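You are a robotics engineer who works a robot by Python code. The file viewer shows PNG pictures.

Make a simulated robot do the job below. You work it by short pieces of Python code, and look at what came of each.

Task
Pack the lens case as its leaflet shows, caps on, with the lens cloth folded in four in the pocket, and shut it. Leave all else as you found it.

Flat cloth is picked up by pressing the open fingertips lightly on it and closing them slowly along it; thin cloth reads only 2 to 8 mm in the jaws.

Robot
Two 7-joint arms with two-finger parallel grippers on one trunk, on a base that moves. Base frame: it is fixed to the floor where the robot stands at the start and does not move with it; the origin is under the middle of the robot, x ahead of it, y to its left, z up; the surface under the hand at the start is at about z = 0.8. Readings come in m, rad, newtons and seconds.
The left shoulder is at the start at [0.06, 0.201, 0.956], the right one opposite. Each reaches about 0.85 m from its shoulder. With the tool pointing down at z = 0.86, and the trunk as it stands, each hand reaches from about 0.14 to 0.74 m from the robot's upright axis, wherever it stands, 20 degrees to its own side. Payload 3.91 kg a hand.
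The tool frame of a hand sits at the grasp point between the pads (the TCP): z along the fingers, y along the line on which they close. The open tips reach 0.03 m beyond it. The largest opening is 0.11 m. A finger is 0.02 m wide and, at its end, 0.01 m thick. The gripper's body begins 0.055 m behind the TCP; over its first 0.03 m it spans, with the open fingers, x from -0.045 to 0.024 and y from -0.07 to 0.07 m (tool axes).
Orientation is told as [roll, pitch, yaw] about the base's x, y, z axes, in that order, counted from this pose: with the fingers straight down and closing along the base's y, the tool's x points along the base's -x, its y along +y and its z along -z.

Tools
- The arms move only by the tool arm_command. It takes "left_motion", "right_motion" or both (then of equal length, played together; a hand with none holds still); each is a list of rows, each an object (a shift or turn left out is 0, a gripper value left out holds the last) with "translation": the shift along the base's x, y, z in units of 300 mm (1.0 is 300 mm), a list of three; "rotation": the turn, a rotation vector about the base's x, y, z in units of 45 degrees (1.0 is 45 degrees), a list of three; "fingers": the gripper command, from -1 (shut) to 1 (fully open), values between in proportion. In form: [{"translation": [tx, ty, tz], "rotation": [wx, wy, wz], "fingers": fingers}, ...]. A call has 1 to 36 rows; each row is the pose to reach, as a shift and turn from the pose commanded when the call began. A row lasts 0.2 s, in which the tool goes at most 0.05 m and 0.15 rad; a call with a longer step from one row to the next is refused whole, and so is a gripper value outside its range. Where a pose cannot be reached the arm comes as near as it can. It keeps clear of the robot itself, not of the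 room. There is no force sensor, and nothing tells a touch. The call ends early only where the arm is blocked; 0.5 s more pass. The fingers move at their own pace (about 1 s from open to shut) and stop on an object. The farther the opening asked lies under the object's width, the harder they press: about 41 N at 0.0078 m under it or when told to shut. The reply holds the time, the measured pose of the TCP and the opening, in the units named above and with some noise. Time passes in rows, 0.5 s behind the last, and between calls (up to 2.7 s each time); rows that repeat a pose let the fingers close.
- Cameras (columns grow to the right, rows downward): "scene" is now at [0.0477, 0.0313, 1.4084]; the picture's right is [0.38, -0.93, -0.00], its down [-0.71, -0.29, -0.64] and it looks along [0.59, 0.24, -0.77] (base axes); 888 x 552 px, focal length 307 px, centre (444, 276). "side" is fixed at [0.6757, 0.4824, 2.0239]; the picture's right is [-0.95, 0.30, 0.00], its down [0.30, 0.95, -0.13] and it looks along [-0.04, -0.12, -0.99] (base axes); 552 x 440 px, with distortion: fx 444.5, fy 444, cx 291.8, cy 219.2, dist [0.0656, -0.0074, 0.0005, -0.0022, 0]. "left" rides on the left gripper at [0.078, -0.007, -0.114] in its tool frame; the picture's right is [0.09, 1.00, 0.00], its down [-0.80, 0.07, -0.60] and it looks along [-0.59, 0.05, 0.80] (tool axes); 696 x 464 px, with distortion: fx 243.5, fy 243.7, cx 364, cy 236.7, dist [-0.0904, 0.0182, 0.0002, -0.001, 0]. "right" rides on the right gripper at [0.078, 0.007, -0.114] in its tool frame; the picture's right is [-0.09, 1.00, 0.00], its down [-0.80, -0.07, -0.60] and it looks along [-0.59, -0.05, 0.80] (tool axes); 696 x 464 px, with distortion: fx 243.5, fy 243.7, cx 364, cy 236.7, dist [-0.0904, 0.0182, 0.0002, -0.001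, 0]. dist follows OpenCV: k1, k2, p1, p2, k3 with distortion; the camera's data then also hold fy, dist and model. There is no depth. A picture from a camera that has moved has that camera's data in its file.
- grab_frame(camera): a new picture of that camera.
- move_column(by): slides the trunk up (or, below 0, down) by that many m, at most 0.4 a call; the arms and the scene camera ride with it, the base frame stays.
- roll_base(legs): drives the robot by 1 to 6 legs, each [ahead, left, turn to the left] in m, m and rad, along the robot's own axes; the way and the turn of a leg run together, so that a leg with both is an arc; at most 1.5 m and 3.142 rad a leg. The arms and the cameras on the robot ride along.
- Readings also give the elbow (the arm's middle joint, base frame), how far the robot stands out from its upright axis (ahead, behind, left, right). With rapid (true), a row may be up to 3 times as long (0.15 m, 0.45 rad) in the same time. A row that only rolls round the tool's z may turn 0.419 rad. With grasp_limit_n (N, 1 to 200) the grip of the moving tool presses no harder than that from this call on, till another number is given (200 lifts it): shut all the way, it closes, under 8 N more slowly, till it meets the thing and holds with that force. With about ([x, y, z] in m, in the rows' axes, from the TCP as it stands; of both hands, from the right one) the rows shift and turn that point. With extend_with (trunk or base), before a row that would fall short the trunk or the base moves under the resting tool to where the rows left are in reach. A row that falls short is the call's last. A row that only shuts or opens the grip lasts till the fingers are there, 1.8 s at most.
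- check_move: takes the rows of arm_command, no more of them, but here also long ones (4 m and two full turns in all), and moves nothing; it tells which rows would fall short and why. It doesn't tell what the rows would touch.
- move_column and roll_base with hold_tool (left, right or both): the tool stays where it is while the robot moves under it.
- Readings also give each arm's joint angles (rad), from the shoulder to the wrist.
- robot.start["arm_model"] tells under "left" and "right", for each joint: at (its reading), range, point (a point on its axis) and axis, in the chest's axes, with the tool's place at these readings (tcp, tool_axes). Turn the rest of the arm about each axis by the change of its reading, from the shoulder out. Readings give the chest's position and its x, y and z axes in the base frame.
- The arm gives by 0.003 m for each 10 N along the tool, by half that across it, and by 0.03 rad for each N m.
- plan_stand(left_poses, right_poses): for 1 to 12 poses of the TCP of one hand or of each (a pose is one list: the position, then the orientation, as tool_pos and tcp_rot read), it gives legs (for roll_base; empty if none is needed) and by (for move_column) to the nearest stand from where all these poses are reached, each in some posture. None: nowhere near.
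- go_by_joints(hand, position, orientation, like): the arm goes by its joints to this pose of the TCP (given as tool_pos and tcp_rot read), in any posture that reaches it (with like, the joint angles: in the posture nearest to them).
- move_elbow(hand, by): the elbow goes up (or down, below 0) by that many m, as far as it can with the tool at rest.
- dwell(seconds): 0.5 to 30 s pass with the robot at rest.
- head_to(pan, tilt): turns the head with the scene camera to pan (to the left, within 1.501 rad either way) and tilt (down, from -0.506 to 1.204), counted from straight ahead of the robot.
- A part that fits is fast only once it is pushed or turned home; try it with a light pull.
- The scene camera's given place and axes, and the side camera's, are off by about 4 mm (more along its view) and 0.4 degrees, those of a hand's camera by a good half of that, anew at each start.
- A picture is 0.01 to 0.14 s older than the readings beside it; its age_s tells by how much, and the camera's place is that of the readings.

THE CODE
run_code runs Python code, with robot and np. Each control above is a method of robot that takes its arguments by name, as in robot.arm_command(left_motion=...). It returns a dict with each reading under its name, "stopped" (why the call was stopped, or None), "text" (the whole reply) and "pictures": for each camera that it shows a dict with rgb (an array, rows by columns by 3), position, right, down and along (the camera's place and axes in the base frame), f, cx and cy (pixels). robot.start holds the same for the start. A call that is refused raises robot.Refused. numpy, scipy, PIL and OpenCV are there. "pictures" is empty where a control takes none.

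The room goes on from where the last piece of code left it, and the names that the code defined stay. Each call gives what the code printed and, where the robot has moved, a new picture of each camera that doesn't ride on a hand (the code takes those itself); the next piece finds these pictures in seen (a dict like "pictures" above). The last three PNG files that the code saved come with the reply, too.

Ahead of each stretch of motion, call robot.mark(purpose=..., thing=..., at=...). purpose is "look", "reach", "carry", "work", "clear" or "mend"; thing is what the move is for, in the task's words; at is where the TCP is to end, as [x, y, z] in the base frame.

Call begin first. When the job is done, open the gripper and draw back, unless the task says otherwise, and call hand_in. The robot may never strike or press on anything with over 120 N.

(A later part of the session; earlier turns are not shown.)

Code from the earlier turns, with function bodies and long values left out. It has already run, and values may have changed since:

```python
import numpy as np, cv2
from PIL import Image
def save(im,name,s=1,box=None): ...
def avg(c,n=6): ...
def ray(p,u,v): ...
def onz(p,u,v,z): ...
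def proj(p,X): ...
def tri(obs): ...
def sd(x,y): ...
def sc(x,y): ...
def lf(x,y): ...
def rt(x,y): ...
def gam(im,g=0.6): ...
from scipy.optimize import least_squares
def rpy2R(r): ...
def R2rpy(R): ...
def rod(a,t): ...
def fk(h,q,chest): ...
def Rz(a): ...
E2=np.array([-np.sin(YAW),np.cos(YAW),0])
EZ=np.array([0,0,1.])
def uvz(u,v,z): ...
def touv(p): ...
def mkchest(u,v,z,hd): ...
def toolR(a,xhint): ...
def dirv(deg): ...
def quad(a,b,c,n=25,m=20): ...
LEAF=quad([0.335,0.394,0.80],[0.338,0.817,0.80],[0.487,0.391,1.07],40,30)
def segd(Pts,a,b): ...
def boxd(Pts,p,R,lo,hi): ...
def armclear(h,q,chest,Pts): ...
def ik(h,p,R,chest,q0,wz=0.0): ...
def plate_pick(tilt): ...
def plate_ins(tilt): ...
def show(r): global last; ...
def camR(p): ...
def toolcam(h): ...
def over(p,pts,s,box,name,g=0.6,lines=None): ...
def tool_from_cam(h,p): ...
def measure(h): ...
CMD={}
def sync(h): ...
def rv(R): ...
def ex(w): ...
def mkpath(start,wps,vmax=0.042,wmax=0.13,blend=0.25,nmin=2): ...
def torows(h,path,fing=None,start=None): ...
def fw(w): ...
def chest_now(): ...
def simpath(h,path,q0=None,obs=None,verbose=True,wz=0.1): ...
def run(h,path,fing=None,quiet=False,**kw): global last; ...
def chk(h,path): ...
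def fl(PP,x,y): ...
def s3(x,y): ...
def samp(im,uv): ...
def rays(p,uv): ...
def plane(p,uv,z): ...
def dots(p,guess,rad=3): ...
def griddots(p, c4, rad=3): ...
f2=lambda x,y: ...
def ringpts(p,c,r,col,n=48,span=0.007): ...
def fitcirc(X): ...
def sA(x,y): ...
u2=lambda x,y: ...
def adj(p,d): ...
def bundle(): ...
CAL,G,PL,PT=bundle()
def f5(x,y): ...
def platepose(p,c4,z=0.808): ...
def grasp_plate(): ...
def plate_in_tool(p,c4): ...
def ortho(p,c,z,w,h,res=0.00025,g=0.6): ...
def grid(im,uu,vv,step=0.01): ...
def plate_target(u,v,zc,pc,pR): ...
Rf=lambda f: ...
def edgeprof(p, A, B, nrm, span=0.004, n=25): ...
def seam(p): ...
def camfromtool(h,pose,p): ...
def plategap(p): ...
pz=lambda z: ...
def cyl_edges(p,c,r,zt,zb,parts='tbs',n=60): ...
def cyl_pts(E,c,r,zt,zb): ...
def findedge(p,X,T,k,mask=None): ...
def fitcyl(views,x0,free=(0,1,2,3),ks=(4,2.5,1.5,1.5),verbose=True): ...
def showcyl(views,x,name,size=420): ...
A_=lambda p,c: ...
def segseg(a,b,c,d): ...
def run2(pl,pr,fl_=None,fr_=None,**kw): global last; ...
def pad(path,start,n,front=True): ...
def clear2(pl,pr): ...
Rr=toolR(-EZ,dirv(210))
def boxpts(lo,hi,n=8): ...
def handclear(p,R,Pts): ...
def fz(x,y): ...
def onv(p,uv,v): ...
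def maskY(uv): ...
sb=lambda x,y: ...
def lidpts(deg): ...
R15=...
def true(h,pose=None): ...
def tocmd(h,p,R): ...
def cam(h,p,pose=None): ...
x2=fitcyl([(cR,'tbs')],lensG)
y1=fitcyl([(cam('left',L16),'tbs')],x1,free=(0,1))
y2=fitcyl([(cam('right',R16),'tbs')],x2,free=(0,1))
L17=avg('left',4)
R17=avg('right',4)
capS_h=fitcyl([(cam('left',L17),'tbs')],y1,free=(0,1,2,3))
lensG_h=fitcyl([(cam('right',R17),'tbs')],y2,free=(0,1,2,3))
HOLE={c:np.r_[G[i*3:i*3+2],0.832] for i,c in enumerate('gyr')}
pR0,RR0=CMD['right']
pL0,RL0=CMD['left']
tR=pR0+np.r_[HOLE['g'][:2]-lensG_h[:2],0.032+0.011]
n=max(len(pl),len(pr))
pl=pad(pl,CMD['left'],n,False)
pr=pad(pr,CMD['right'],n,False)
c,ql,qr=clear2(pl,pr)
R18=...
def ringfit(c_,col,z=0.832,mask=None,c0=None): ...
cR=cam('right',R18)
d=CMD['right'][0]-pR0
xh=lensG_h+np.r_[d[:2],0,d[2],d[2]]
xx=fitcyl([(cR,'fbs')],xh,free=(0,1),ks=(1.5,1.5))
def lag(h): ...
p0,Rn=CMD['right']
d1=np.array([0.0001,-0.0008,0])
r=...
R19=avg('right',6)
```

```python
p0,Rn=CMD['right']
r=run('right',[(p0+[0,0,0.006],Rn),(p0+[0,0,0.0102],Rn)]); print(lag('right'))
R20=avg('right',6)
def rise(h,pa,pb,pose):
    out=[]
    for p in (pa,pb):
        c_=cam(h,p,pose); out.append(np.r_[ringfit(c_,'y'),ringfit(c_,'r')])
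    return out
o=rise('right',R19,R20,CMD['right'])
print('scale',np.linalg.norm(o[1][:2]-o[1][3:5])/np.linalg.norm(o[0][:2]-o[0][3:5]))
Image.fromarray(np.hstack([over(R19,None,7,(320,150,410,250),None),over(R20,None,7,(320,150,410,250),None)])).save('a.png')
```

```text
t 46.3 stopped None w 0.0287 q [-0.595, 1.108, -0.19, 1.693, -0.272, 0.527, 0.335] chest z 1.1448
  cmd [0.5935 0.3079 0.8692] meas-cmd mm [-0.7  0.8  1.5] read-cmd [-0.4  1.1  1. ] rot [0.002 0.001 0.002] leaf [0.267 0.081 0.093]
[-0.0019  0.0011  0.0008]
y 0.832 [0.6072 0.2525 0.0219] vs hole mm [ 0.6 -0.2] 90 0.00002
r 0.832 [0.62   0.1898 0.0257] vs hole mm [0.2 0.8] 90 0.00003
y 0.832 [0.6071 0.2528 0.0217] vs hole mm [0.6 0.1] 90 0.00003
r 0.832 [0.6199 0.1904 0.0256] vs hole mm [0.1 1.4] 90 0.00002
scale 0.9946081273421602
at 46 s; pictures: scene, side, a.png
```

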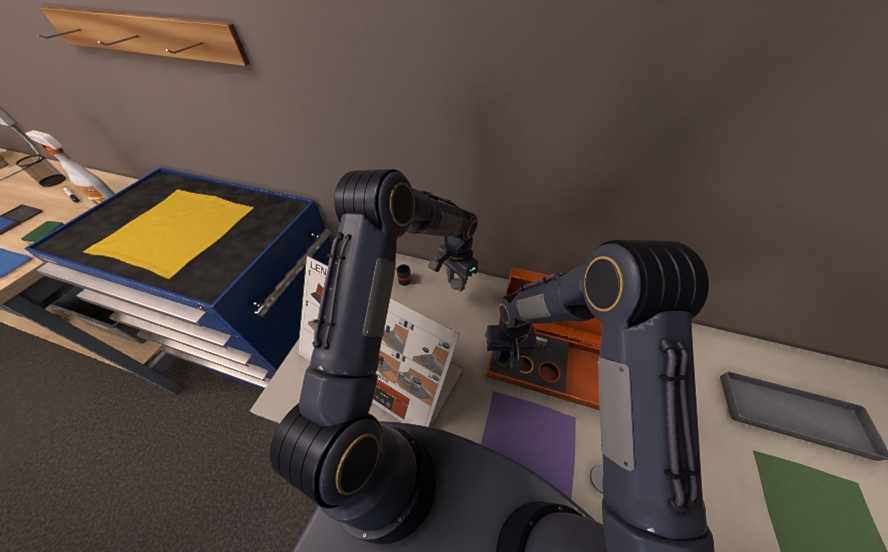

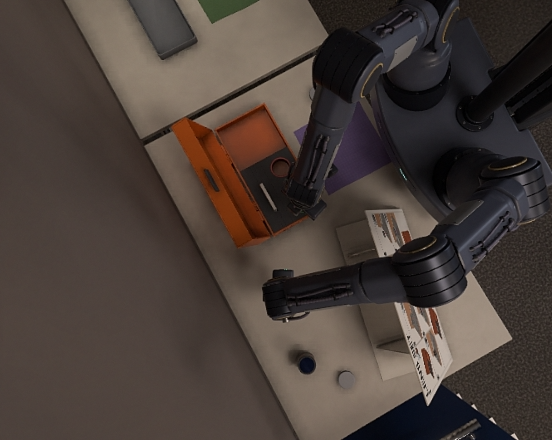

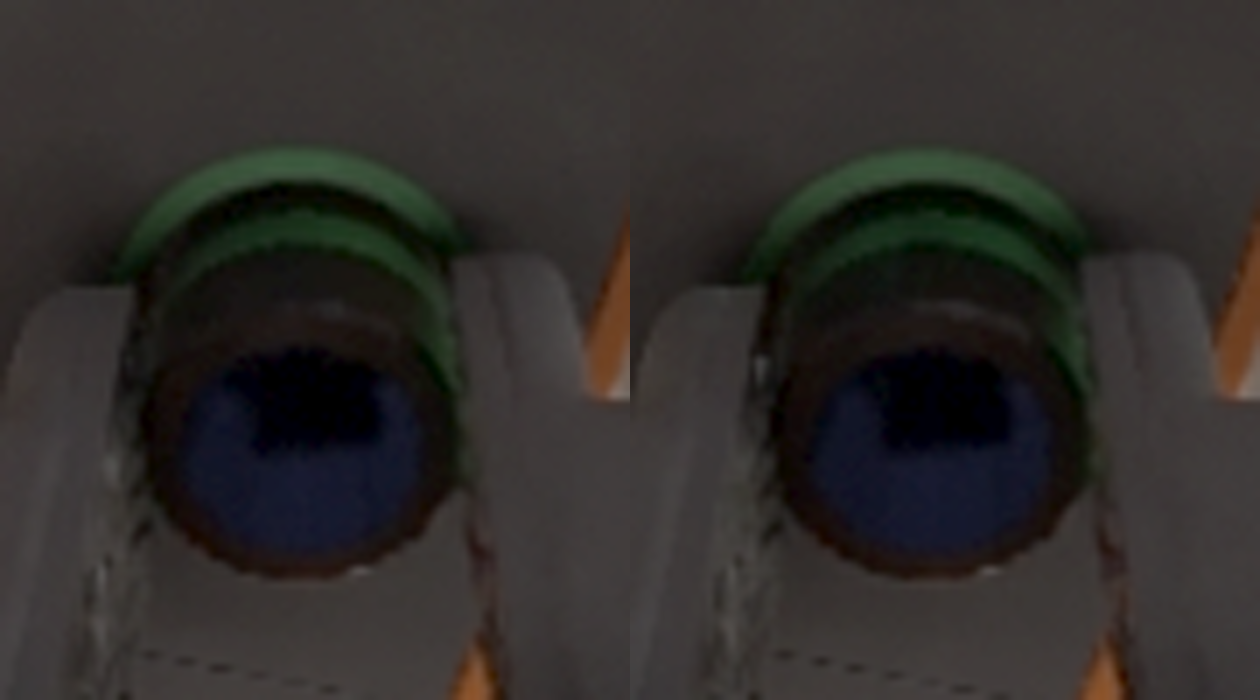

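```python
p1,Rn=CMD['right']
r=run('right',[(p1+[0,0,0.0025],Rn)]); print(lag('right'))
R21=avg('right',6)
o=rise('right',R20,R21,(p1,Rn))
print('rise mm',150*(1-np.linalg.norm(o[1][:2]-o[1][3:5])/np.linalg.norm(o[0][:2]-o[0][3:5])))
Image.fromarray(np.hstack([over(R20,None,7,(320,150,410,250),None),over(R21,None,7,(320,150,410,250),None)])).save('a.png')
```

```text
t 46.7 stopped None w 0.0287 q [-0.597, 1.103, -0.19, 1.695, -0.271, 0.532, 0.335] chest z 1.1451
  cmd [0.5935 0.3079 0.8717] meas-cmd mm [-0.5  1.  -0.2] read-cmd [-0.7  0.9  0.6] rot [ 0.002 -0.001  0.001] leaf [0.268 0.081 0.092]
[-0.002   0.0011 -0.0003]
y 0.832 [0.6071 0.2528 0.0217] vs hole mm [0.6 0.1] 90 0.00003
r 0.832 [0.6199 0.1904 0.0256] vs hole mm [0.1 1.4] 90 0.00002
y 0.832 [0.6061 0.253  0.0214] vs hole mm [-0.4  0.2] 90 0.00002
r 0.832 [0.6186 0.1916 0.0252] vs hole mm [-1.1  2.5] 90 0.00002
rise mm 2.299241847923561
at 47 s; pictures: scene, side, a.png
```

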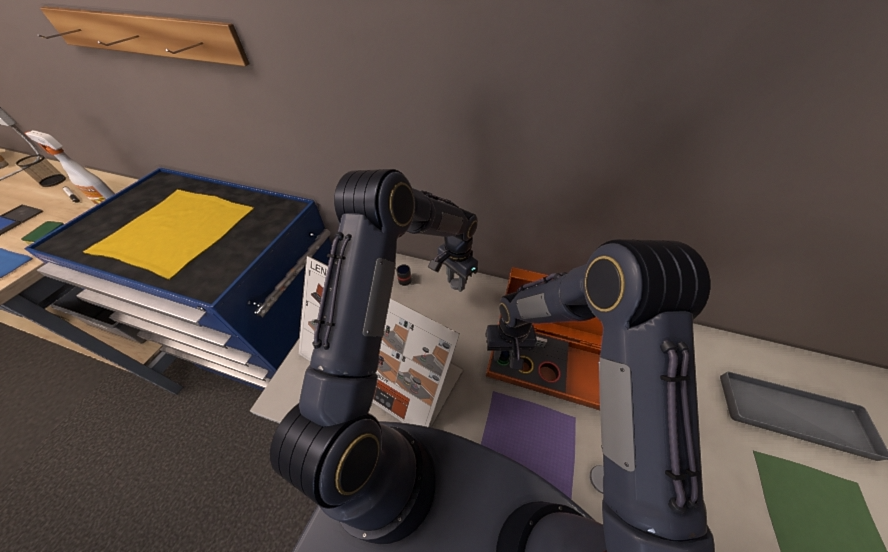

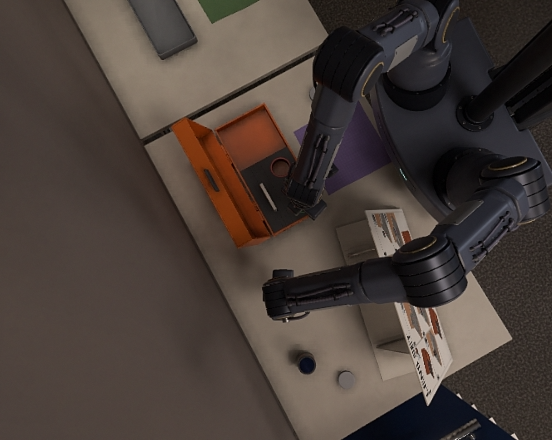

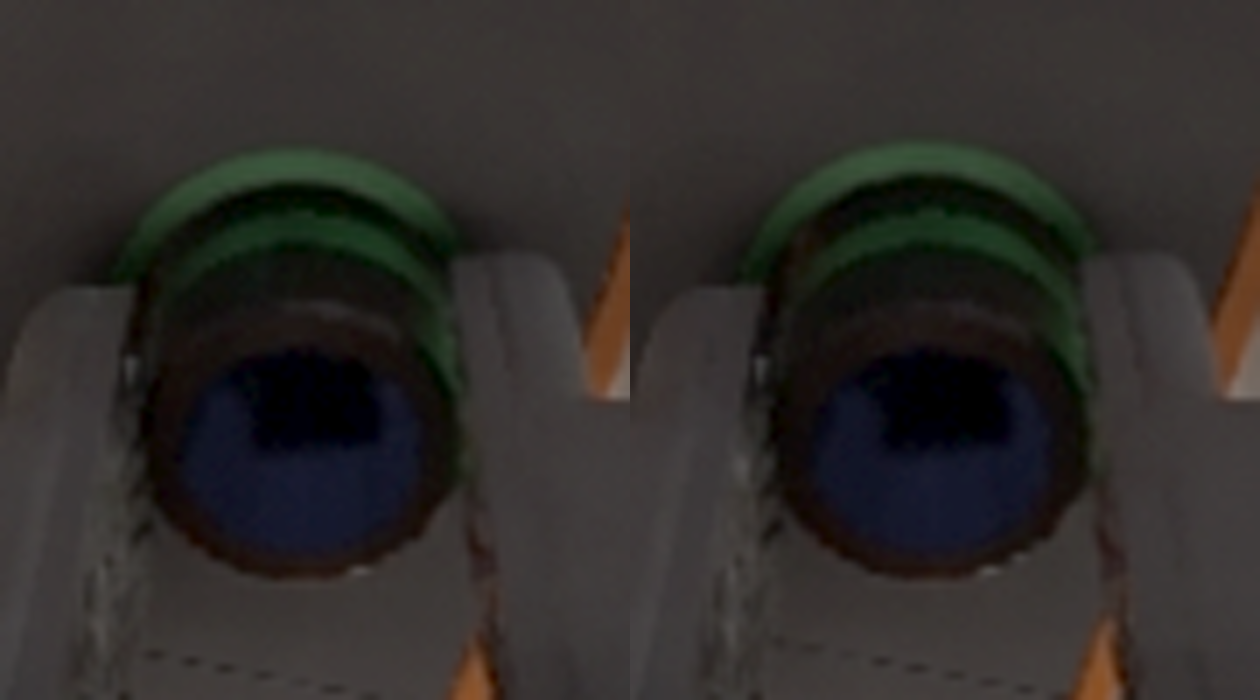

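```python
ps=np.array([p1[0],p1[1],0.8672])
robot.mark(purpose='clear',thing='green lens',at=list(ps))
r=run('right',[(ps,Rn),(ps,Rn)],fing=[None,fw(0.046)])
R22=avg('right',6)
cR=cam('right',R22); vy=ringfit(cR,'y'); vg=ringfit(cR,'g',mask=lambda uv:uv[:,1]<190)
Rr2=toolR(-EZ,dirv(250))
pr=mkpath(CMD['right'],[(ps+[0,0,0.075],None),(uvz(0.70,-0.10,1.04),Rr2)])
tL=pL0+np.r_[HOLE['g'][:2]-capS_h[:2],0.052+0.024]
pl=mkpath(CMD['left'],[(tL+[0,0,0.025],None),(tL,None)],vmax=0.035)
n=len(pr)+3; pl=pad(pl,CMD['left'],n,True); pr=pad(pr,CMD['right'],n,False)
c,ql,qr=clear2(pl,pr); print(n,np.round(c.min(0),3),ql[-1],qr[-1])
if c[:,:6].min()>0.03 and c[:,6].min()>0.18:
    robot.mark(purpose='carry',thing='small cap',at=list(tL))
    r=run2(pl,pr,None,[None]*3+[fw(0.06)]*(n-3))
    L23=avg('left',8)
    Image.fromarray(np.hstack([over(R22,None,6,(310,140,420,270),None),over(L23,None,6,(270,140,440,270),None)])).save('a.png')
```

```text
t 47.6 stopped None w 0.0455 q [-0.595, 1.114, -0.19, 1.691, -0.272, 0.527, 0.335] chest z 1.1451
  cmd [0.5935 0.3079 0.8672] meas-cmd mm [-0.2  1.7  1.1] read-cmd [0.1 1.4 1.8] rot [ 0.002 -0.     0.002] leaf [0.266 0.08  0.092]
y 0.832 [0.6069 0.2525 0.0216] vs hole mm [ 0.4 -0.2] 90 0.00003
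g 0.832 [0.596  0.3069 0.0178] vs hole mm [ 0.8 -1.6] 27 0.00003
14 [0.158 0.081 0.031 0.047 0.082 0.058 0.228] [-0.5644  0.9803 -0.1936  1.7624 -0.2869  0.5788  0.2609] [-0.0015  0.5821 -0.0727  1.5577 -0.3667  1.0117 -0.9661]
t 51.6 stopped None
left w 0.035 q [-0.536, 0.979, -0.161, 1.756, -0.326, 0.588, 0.284] 
  cmd [0.5943 0.3094 0.907 ] meas-cmd [ 0.7  1.  -0.2] read-cmd [ 1.3  0.2 -1.4] rot [-0.001  0.004 -0.004]
right w 0.0596 q [0.03, 0.579, -0.023, 1.557, -0.398, 1.025, -0.941] 
  cmd [0.7057 0.044  1.04  ] meas-cmd [-1.3  0.8  0.1] read-cmd [-1.   0.1  1.3] rot [0.001 0.002 0.   ]
at 52 s; pictures: scene, side, a.png
```

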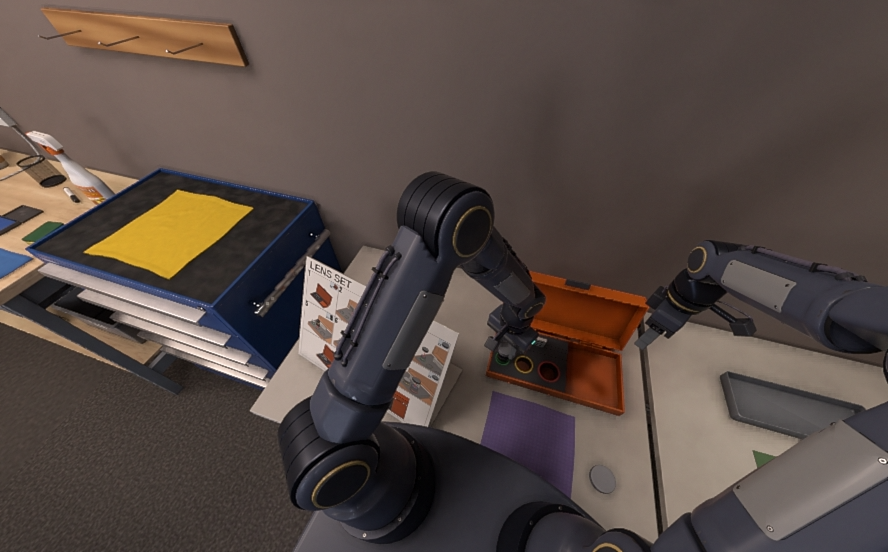

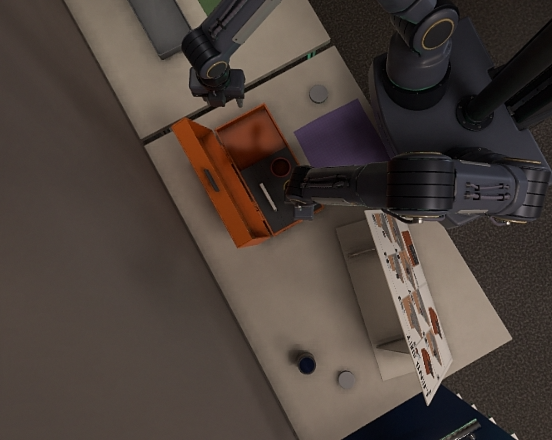

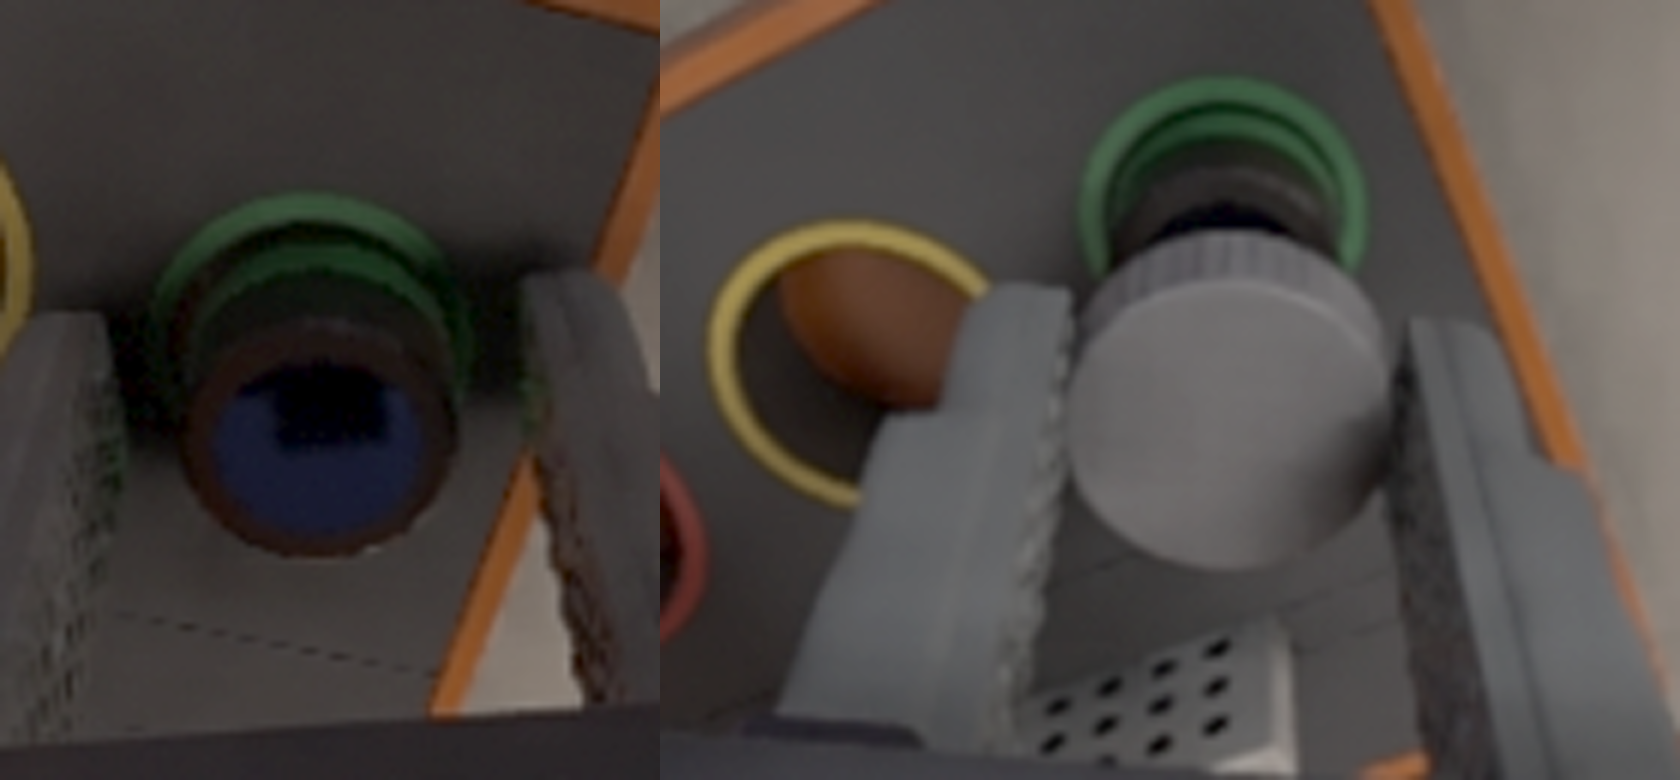

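```python
def colscore(s,col):
    R_,G_,B_=s[...,0],s[...,1],s[...,2]
    return {'g':G_-0.6*R_-0.4*B_,'y':0.5*(G_+R_)-B_,'r':R_-0.5*G_-0.5*B_}[col]
def bandpts(c_,c,r,z,col,half=1.1,span=0.006,n=31):
    o=c_['position']; a0=np.arctan2(o[1]-c[1],o[0]-c[0]); im=c_['rgb'].astype(float); out=[]
    for a in a0+np.linspace(-half,half,n):
        zz=np.linspace(z-span,z+span,61); uv=proj(c_,np.c_[np.full(61,c[0]+r*np.cos(a)),np.full(61,c[1]+r*np.sin(a)),zz])
        s=colscore(samp(im,uv),col); k=np.argmax(s*np.exp(-0.5*((zz-z)/span)**2)); i0=k; i1=k
        while i0>0 and s[i0-1]>0.7*s[k]: i0-=1
        while i1<60 and s[i1+1]>0.7*s[k]: i1+=1
        w=s[i0:i1+1]-0.7*s[k]; out.append((uv[i0:i1+1]*w[:,None]).sum(0)/w.sum())
    return np.array(out)
def fitfix(X,r):
    s=least_squares(lambda v:np.linalg.norm(X[:,:2]-v,axis=1)-r,fitcirc(X)[0][:2],loss='soft_l1',f_scale=0.0002); return s.x
c15=cam('right',R15,(np.array([0.5413,0.0398,0.906]),Rr))
uv=bandpts(c15,x2[:2],0.0148,0.8305,'g')
for z in (0.829,0.830,0.831): X=plane(c15,uv,z); print(z,fitcirc(X)[0],fitfix(X,0.0148)-x2[:2])
cR=cam('right',R22,(ps,Rn)); cL=cam('left',L23)
vgL=ringfit(cL,'g',mask=lambda uv:uv[:,1]<180); vyL=ringfit(cL,'y',mask=lambda uv:(uv[:,0]<300)|(uv[:,1]<183))
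for nm,c_,vg_ in (('R',cR,vg),('L',cL,vgL)):
    uv=bandpts(c_,vg_[:2],0.0148,0.836,'g',half=0.9,span=0.005)
    X=plane(c_,uv,0.8355); f=fitfix(X,0.0148); print(nm,'band centre',f,'minus ring mm',1000*(f-vg_[:2]),fitcirc(X)[0])
xt=fitcyl([(cR,'f')],[0.5955,0.308,0.0145,0.852,0.805],free=(0,1),ks=(2,1.5,1.5)); print('top-ring',1000*(xt[:2]-vg[:2]))
d=CMD['left'][0]-pL0; xh=capS_h+np.r_[d[:2],0,d[2],d[2]]; xc=fitcyl([(cL,'tbs')],xh,free=(0,1),ks=(1.5,1.5)); print(xh)
xl=np.r_[f,0.0145,0.852,0.8325]
Image.fromarray(np.hstack([showcyl([(cR,'ts')],np.r_[xt[:4],0.8325],None,600),showcyl([(cL,'tbs')],xl,None,600)])).save('a.png')
```

```text
0.829 [0.5446 0.0399 0.016 ] [0.0012 0.0005]
0.83 [0.5442 0.0398 0.016 ] [0.0009 0.0004]
0.831 [0.5439 0.0396 0.0159] [0.0006 0.0002]
g 0.832 [0.5944 0.3074 0.0179] vs hole mm [-0.8 -1.1] 50 0.00006
y 0.832 [0.6058 0.2522 0.022 ] vs hole mm [-0.7 -0.5] 49 0.00003
R band centre [0.5967 0.3082] minus ring mm [0.7125 1.2785] [0.5983 0.309  0.0164]
L band centre [0.5943 0.3077] minus ring mm [-0.0005  0.2893] [0.5949 0.3076 0.0153]
cyl [0.5962 0.308  0.0145 0.852  0.805 ] uv [0.6463 0.1807] med res 0.15 30
top-ring [0.2068 1.0364]
cyl [0.5951 0.3084 0.0175 0.8868 0.876 ] uv [0.6453 0.1813] med res 0.31 83
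[0.5952 0.3085 0.0175 0.8868 0.876 ]
at 52 s; pictures: a.png
```

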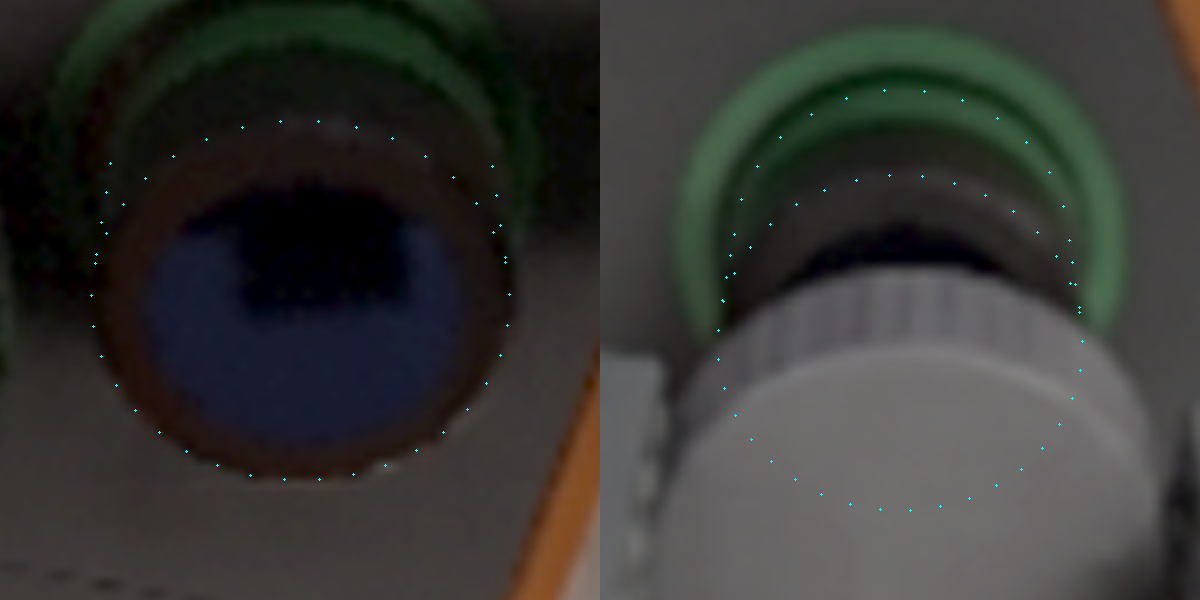

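```python
def camheight(h,p,pose,cols=('y','r'),masks={}):
    c_=cam(h,p,pose); return [ringfit(c_,c,mask=masks.get(c)) for c in cols]
p0,Rn=CMD['left']; pc0=p0+np.array([-0.0011,-0.0006,0])
pz=lambda z:(np.array([pc0[0],pc0[1],z]),Rn)
robot.mark(purpose='work',thing='small cap',at=list(pz(0.8745)[0]))
r=run('left',[pz(z) for z in (0.899,0.890,0.884,0.880,0.878)]); print(lag('left'))
L24=avg('left',6); over(L24,None,6,(200,140,440,270),'a.png')
o=camheight('left',L24,CMD['left'],('y',),{'y':lambda uv:(uv[:,0]<290)|(uv[:,1]<190)})
```

```text
t 53.0 stopped None w 0.035 q [-0.529, 1.045, -0.173, 1.745, -0.333, 0.525, 0.297] chest z 1.1452
  cmd [0.5932 0.3088 0.878 ] meas-cmd mm [ 2.3 -0.9  3.7] read-cmd [ 2.2 -0.1  2.1] rot [ 0.    -0.001 -0.002] leaf [0.171 0.07  0.049]
[ 0.0021 -0.0001  0.0024]
y 0.832 [0.6027 0.2551 0.0215] vs hole mm [-3.9  2.4] 34 0.00002
at 53 s; pictures: scene, side, a.png
```

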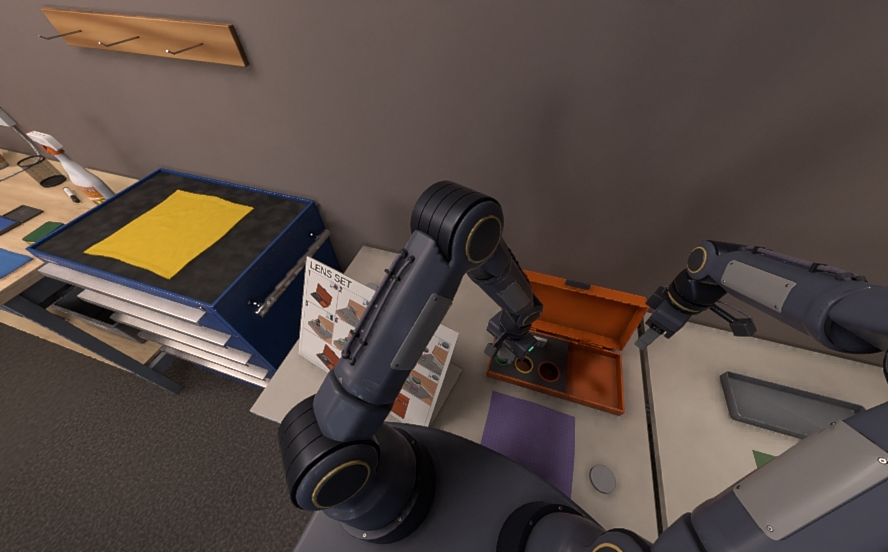

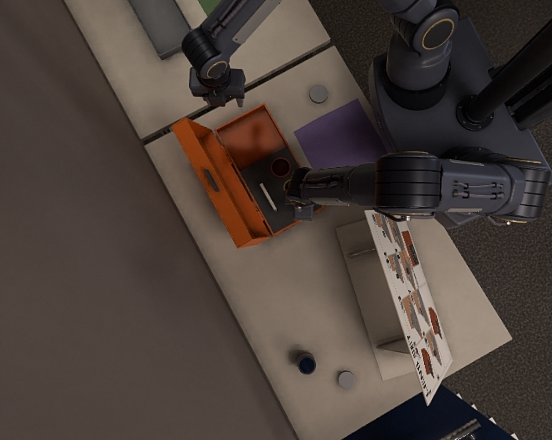

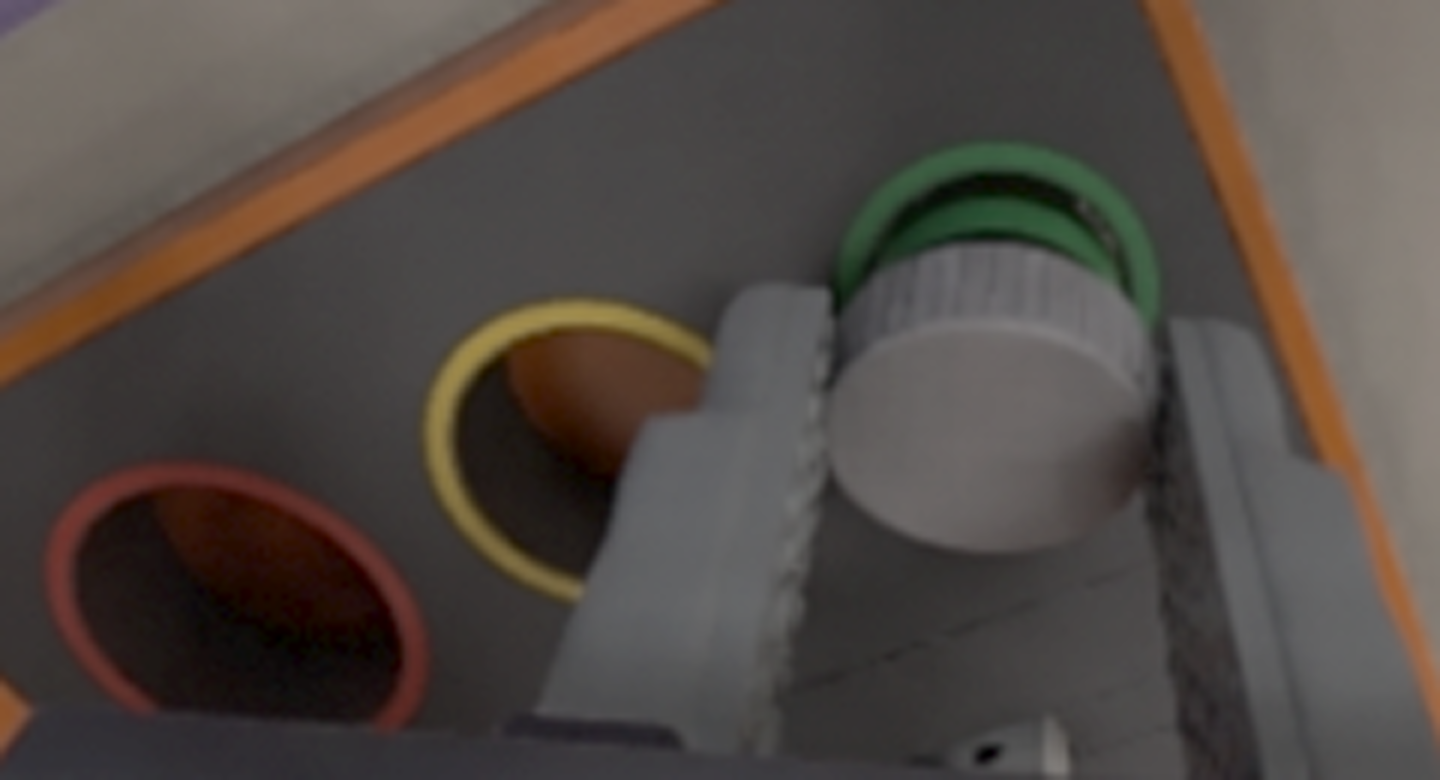

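```python
def fitdisc(p,c0,n0,r,h,ks=(5,3,2,1.5,1.5),freer=False,mask=None,side=True):
    """cap: top-face centre c, normal n, radius r, skirt h"""
    x=np.r_[c0,n0[0]/n0[2],n0[1]/n0[2],r]
    def pts(x,a,dz):
        n=np.r_[x[3:5],1]; n/=np.linalg.norm(n); e1=np.cross([0,1.,0],n); e1/=np.linalg.norm(e1); e2=np.cross(n,e1)
        return x[:3]+x[5]*(np.cos(a)[:,None]*e1+np.sin(a)[:,None]*e2)-dz[:,None]*n, -np.sin(a)[:,None]*e1+np.cos(a)[:,None]*e2
    o=p['position']; a0=np.arctan2(o[1]-c0[1],o[0]-c0[0])
    a=np.r_[np.linspace(0,2*np.pi,72,endpoint=False),a0+np.linspace(-1,1,24 if side else 0)]; dz=np.r_[np.zeros(72),np.full(24 if side else 0,h)]
    fr=[0,1,2,3,4]
    for k in ks:
        X,T=pts(x,a,dz); uv,nn,ok=findedge(p,X,T,k,mask)
        def f(y):
            z=x.copy(); z[fr]=y; return ((proj(p,pts(z,a,dz)[0])-uv)*nn).sum(1)[ok]
        s=least_squares(f,x[fr],loss='cauchy',f_scale=0.4,x_scale=[.001,.001,.001,.05,.05]); x[fr]=s.x
    return x,pts(x,a,dz)[0],np.median(np.abs(s.fun))
def relcam(h,p,pose,masks):
    """camera re-located on the rings (translation only)"""
    c_=cam(h,p,pose); ob=[]
    for col,mk in masks.items():
        c=HOLE[col].copy(); r_=RR_[col]
        for it in range(2):
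            uv=ringpts(c_,c,r_,col,n=120,span=0.007-0.002*it); 
            if mk is not None: uv=uv[mk(uv)]
            v,res=fitcirc(plane(c_,uv,0.832)); uv=uv[res<0.0006]; c[:2]=fitfix(plane(c_,uv,0.832),r_*0.99)
        ob.append((col,uv))
    def f(t):
        q=dict(c_); q['position']=c_['position']+t
        return np.concatenate([np.linalg.norm(plane(q,uv,0.832)[:,:2]-HOLE[col][:2],axis=1)-RR_[col] for col,uv in ob])*1000
    s=least_squares(f,np.zeros(3),loss='soft_l1',f_scale=0.1,x_scale=0.001); q=dict(c_); q['position']=c_['position']+s.x
    print('cam shift mm',np.round(s.x*1000,2),'res',np.round(np.median(np.abs(s.fun)),3),[len(u) for _,u in ob]); return q,s.x
RR_={'g':0.018,'y':0.0222,'r':0.026}
c23,t23=relcam('left',L23,(p0,Rn),{'g':lambda uv:uv[:,1]<180,'y':lambda uv:(uv[:,0]<300)|(uv[:,1]<183)})
c24,t24=relcam('left',L24,CMD['left'],{'g':lambda uv:uv[:,1]<183,'y':lambda uv:(uv[:,0]<290)|(uv[:,1]<196),'r':lambda uv:uv[:,1]<254})
fwd=-Rn[:,0]; lat=Rn[:,1]
def fl_(X): return np.round(1000*np.array([(X[:2]-HOLE['g'][:2])@fwd[:2],(X[:2]-HOLE['g'][:2])@lat[:2]]),2)
xa,Xa,e=fitdisc(c23,np.r_[xc[:2],xc[3]]+t23,[0,0,1.],0.0177,0.0108,ks=(2,1.5,1.5)); print('before',fl_(xa),xa,np.degrees(np.arctan(xa[3:5]@fwd[:2])),e)
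n0=np.r_[fwd[:2]*0.3,1]
xb,Xb,e=fitdisc(c24,np.r_[xc[:2],xc[3]]+t24+CMD['left'][0]-p0,n0,0.0177,0.0108); print('now',fl_(xb),xb,np.degrees(np.arctan(xb[3:5]@fwd[:2])),np.degrees(np.arctan(xb[3:5]@lat[:2])),e)
for c_ in (c23,c24):
    uv=bandpts(c_,HOLE['g'][:2]+fwd[:2]*0.0005,0.0148,0.8375,'g',half=0.9,span=0.005); f=fitfix(plane(c_,uv,0.8375),0.0148); print('band',fl_(f))
Image.fromarray(np.hstack([over(c23,Xa,9,(325,145,405,245),None),over(c24,Xb,9,(325,145,405,245),None)])).save('a.png')
```

```text
cam shift mm [-0.18  1.45  2.1 ] res 0.083 [56, 66]
cam shift mm [ 1.21 -0.03  5.15] res 0.12 [23, 59, 77]
before [-1.06  1.29] [0.5946 0.3101 0.8899 0.0272 0.0097 0.0177] 1.3014367115666314 0.1454970381438428
now [ 0.93 -0.62] [ 0.5959  0.3076  0.8645  0.2603 -0.1013  0.0177] 15.584447655926507 -0.8279581902663651 0.1317914296018617
band [-0.56  0.16]
band [ 1.33 -0.08]
at 53 s; pictures: a.png
```

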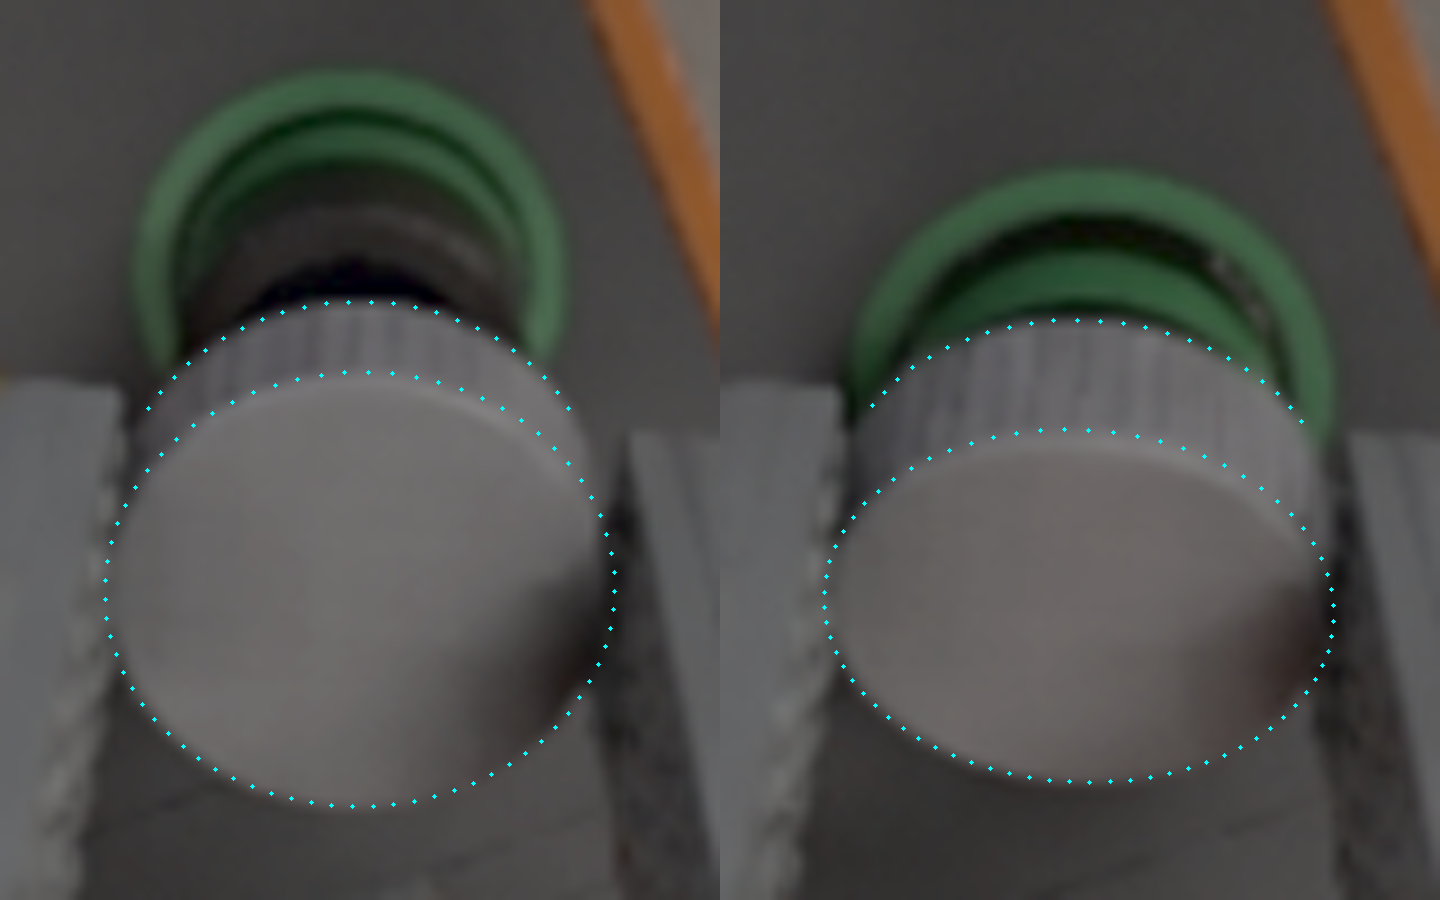

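```python
R24=avg('right',10); Sc24=avg('scene',10)
cr=cam('right',R24); u,v=proj(cr,np.r_[HOLE['g'][:2],0.85])[0]; print(u,v); u=int(u);v=int(v)
save(gam(R24,0.55)[::-1,::-1],'a.png',14,(695-u-40,463-v-35,695-u+40,463-v+35))
save(gam(Sc24,0.55),'b.png',14,(475,320,555,385))
save(gam(R24,0.7)[::-1,::-1],'c.png',1.5)
```

```text
487.2224733689721 257.02706861717184
at 53 s; pictures: a.png, b.png, c.png
```

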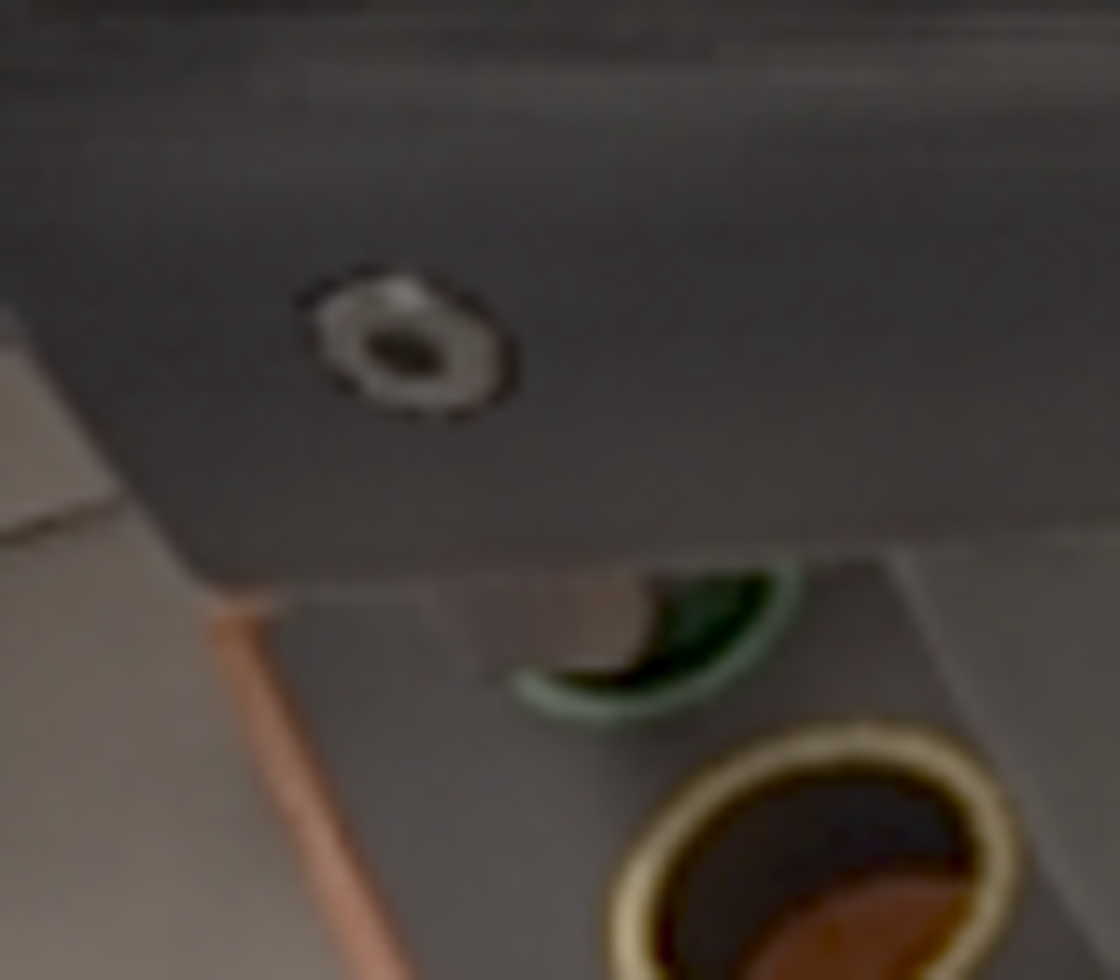

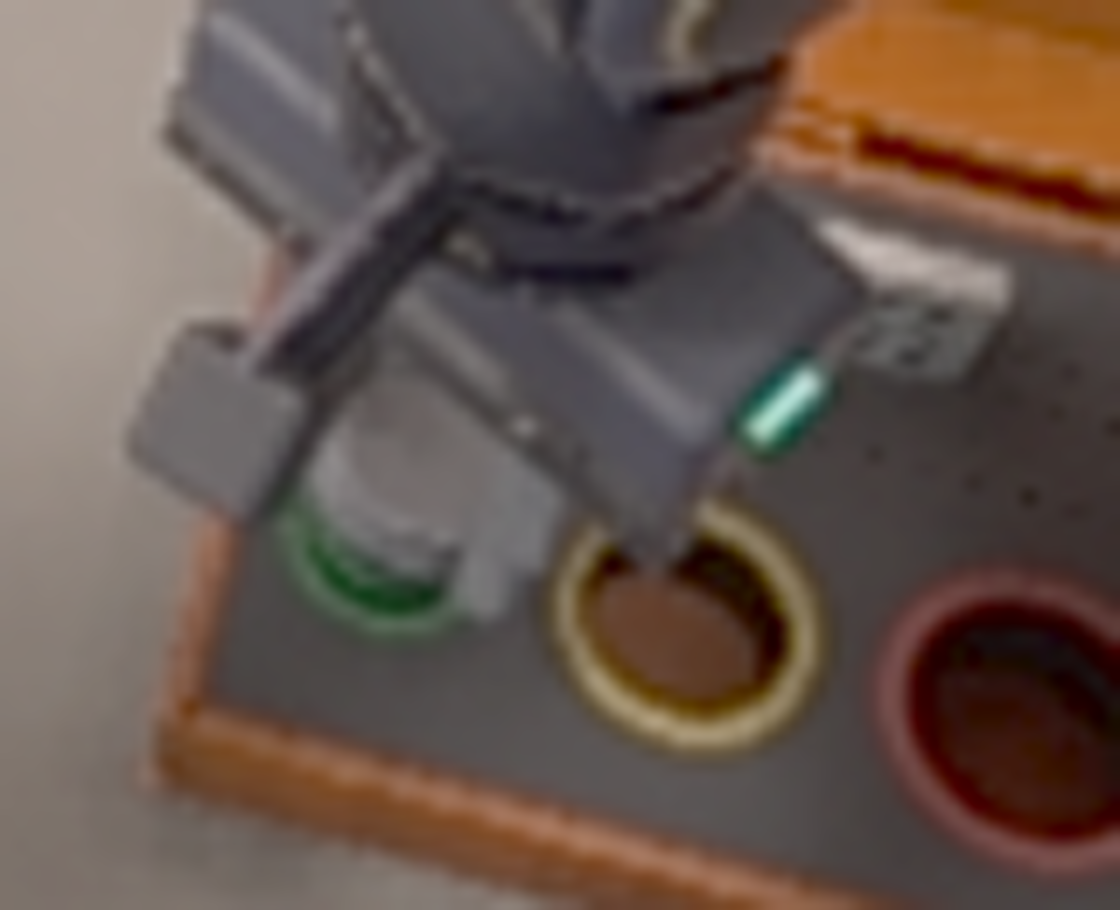

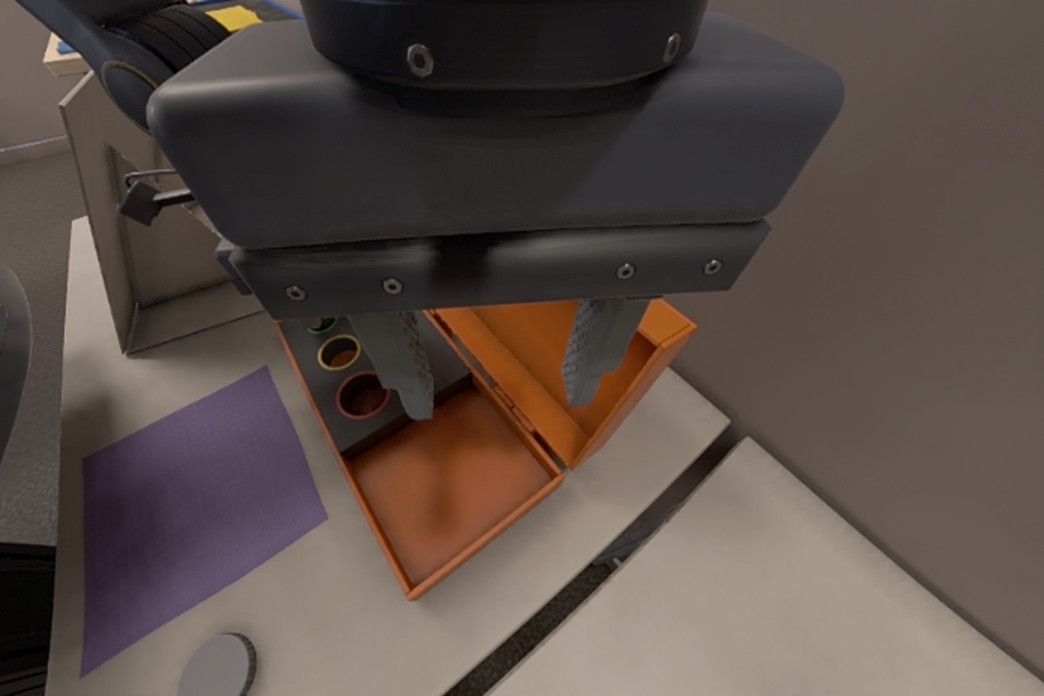

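```python
pA,RA=CMD['left']; piv=pA+RA[:,2]*0.0255
axis=np.cross(EZ,-fwd)   # turns the cap's normal towards the camera side
def rolled(deg,dz,dl=0.0004,df=0.0):
    R=rod(axis,np.radians(deg))@RA; return (piv+[0,0,dz]+lat*dl+fwd*df-R[:,2]*0.0255,R)
path=[rolled(2,0.001),rolled(5,0.0015),rolled(8.5,0.0015),rolled(12,0.001),rolled(14.5,0.0005),rolled(15.6,0.0)]
qs=simpath('left',path)
if min(armclear('left',q,chest_now(),LEAF).min() for q in qs)>0.015:
    robot.mark(purpose='mend',thing='small cap',at=list(path[-1][0]))
    r=run('left',path); print(lag('left'))
    L25=avg('left',8); over(L25,None,6,(200,140,440,290),'a.png')
```

```text
0 [0.592 0.309 0.879] [-0.54  1.04 -0.19  1.78 -0.34  0.47  0.31] e 0.000 leaf [0.172 0.063 0.044] lid 0.083
1 [0.591 0.31  0.879] [-0.57  1.03 -0.22  1.83 -0.35  0.38  0.33] e 0.000 leaf [0.176 0.054 0.039] lid 0.083
2 [0.59  0.31  0.879] [-0.6   1.02 -0.26  1.88 -0.36  0.28  0.35] e 0.000 leaf [0.179 0.044 0.034] lid 0.083
3 [0.588 0.311 0.878] [-0.64  1.02 -0.3   1.93 -0.37  0.17  0.37] e 0.000 leaf [0.182 0.033 0.029] lid 0.083
4 [0.587 0.311 0.878] [-0.67  1.03 -0.34  1.96 -0.36  0.09  0.38] e 0.000 leaf [0.183 0.025 0.027] lid 0.083
5 [0.587 0.311 0.877] [-0.68  1.03 -0.35  1.98 -0.36  0.05  0.39] e 0.000 leaf [0.184 0.022 0.026] lid 0.083
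t 54.4 stopped None w 0.035 q [-0.677, 1.028, -0.346, 1.977, -0.379, 0.056, 0.401] chest z 1.1452
  cmd [0.5868 0.3114 0.8771] meas-cmd mm [-0.3  0.   1.8] read-cmd [ 0.8 -1.9  0.7] rot [-0.001  0.002 -0.005] leaf [0.184 0.023 0.026]
[ 0.0001 -0.0005  0.0008]
at 54 s; pictures: scene, side, a.png
```

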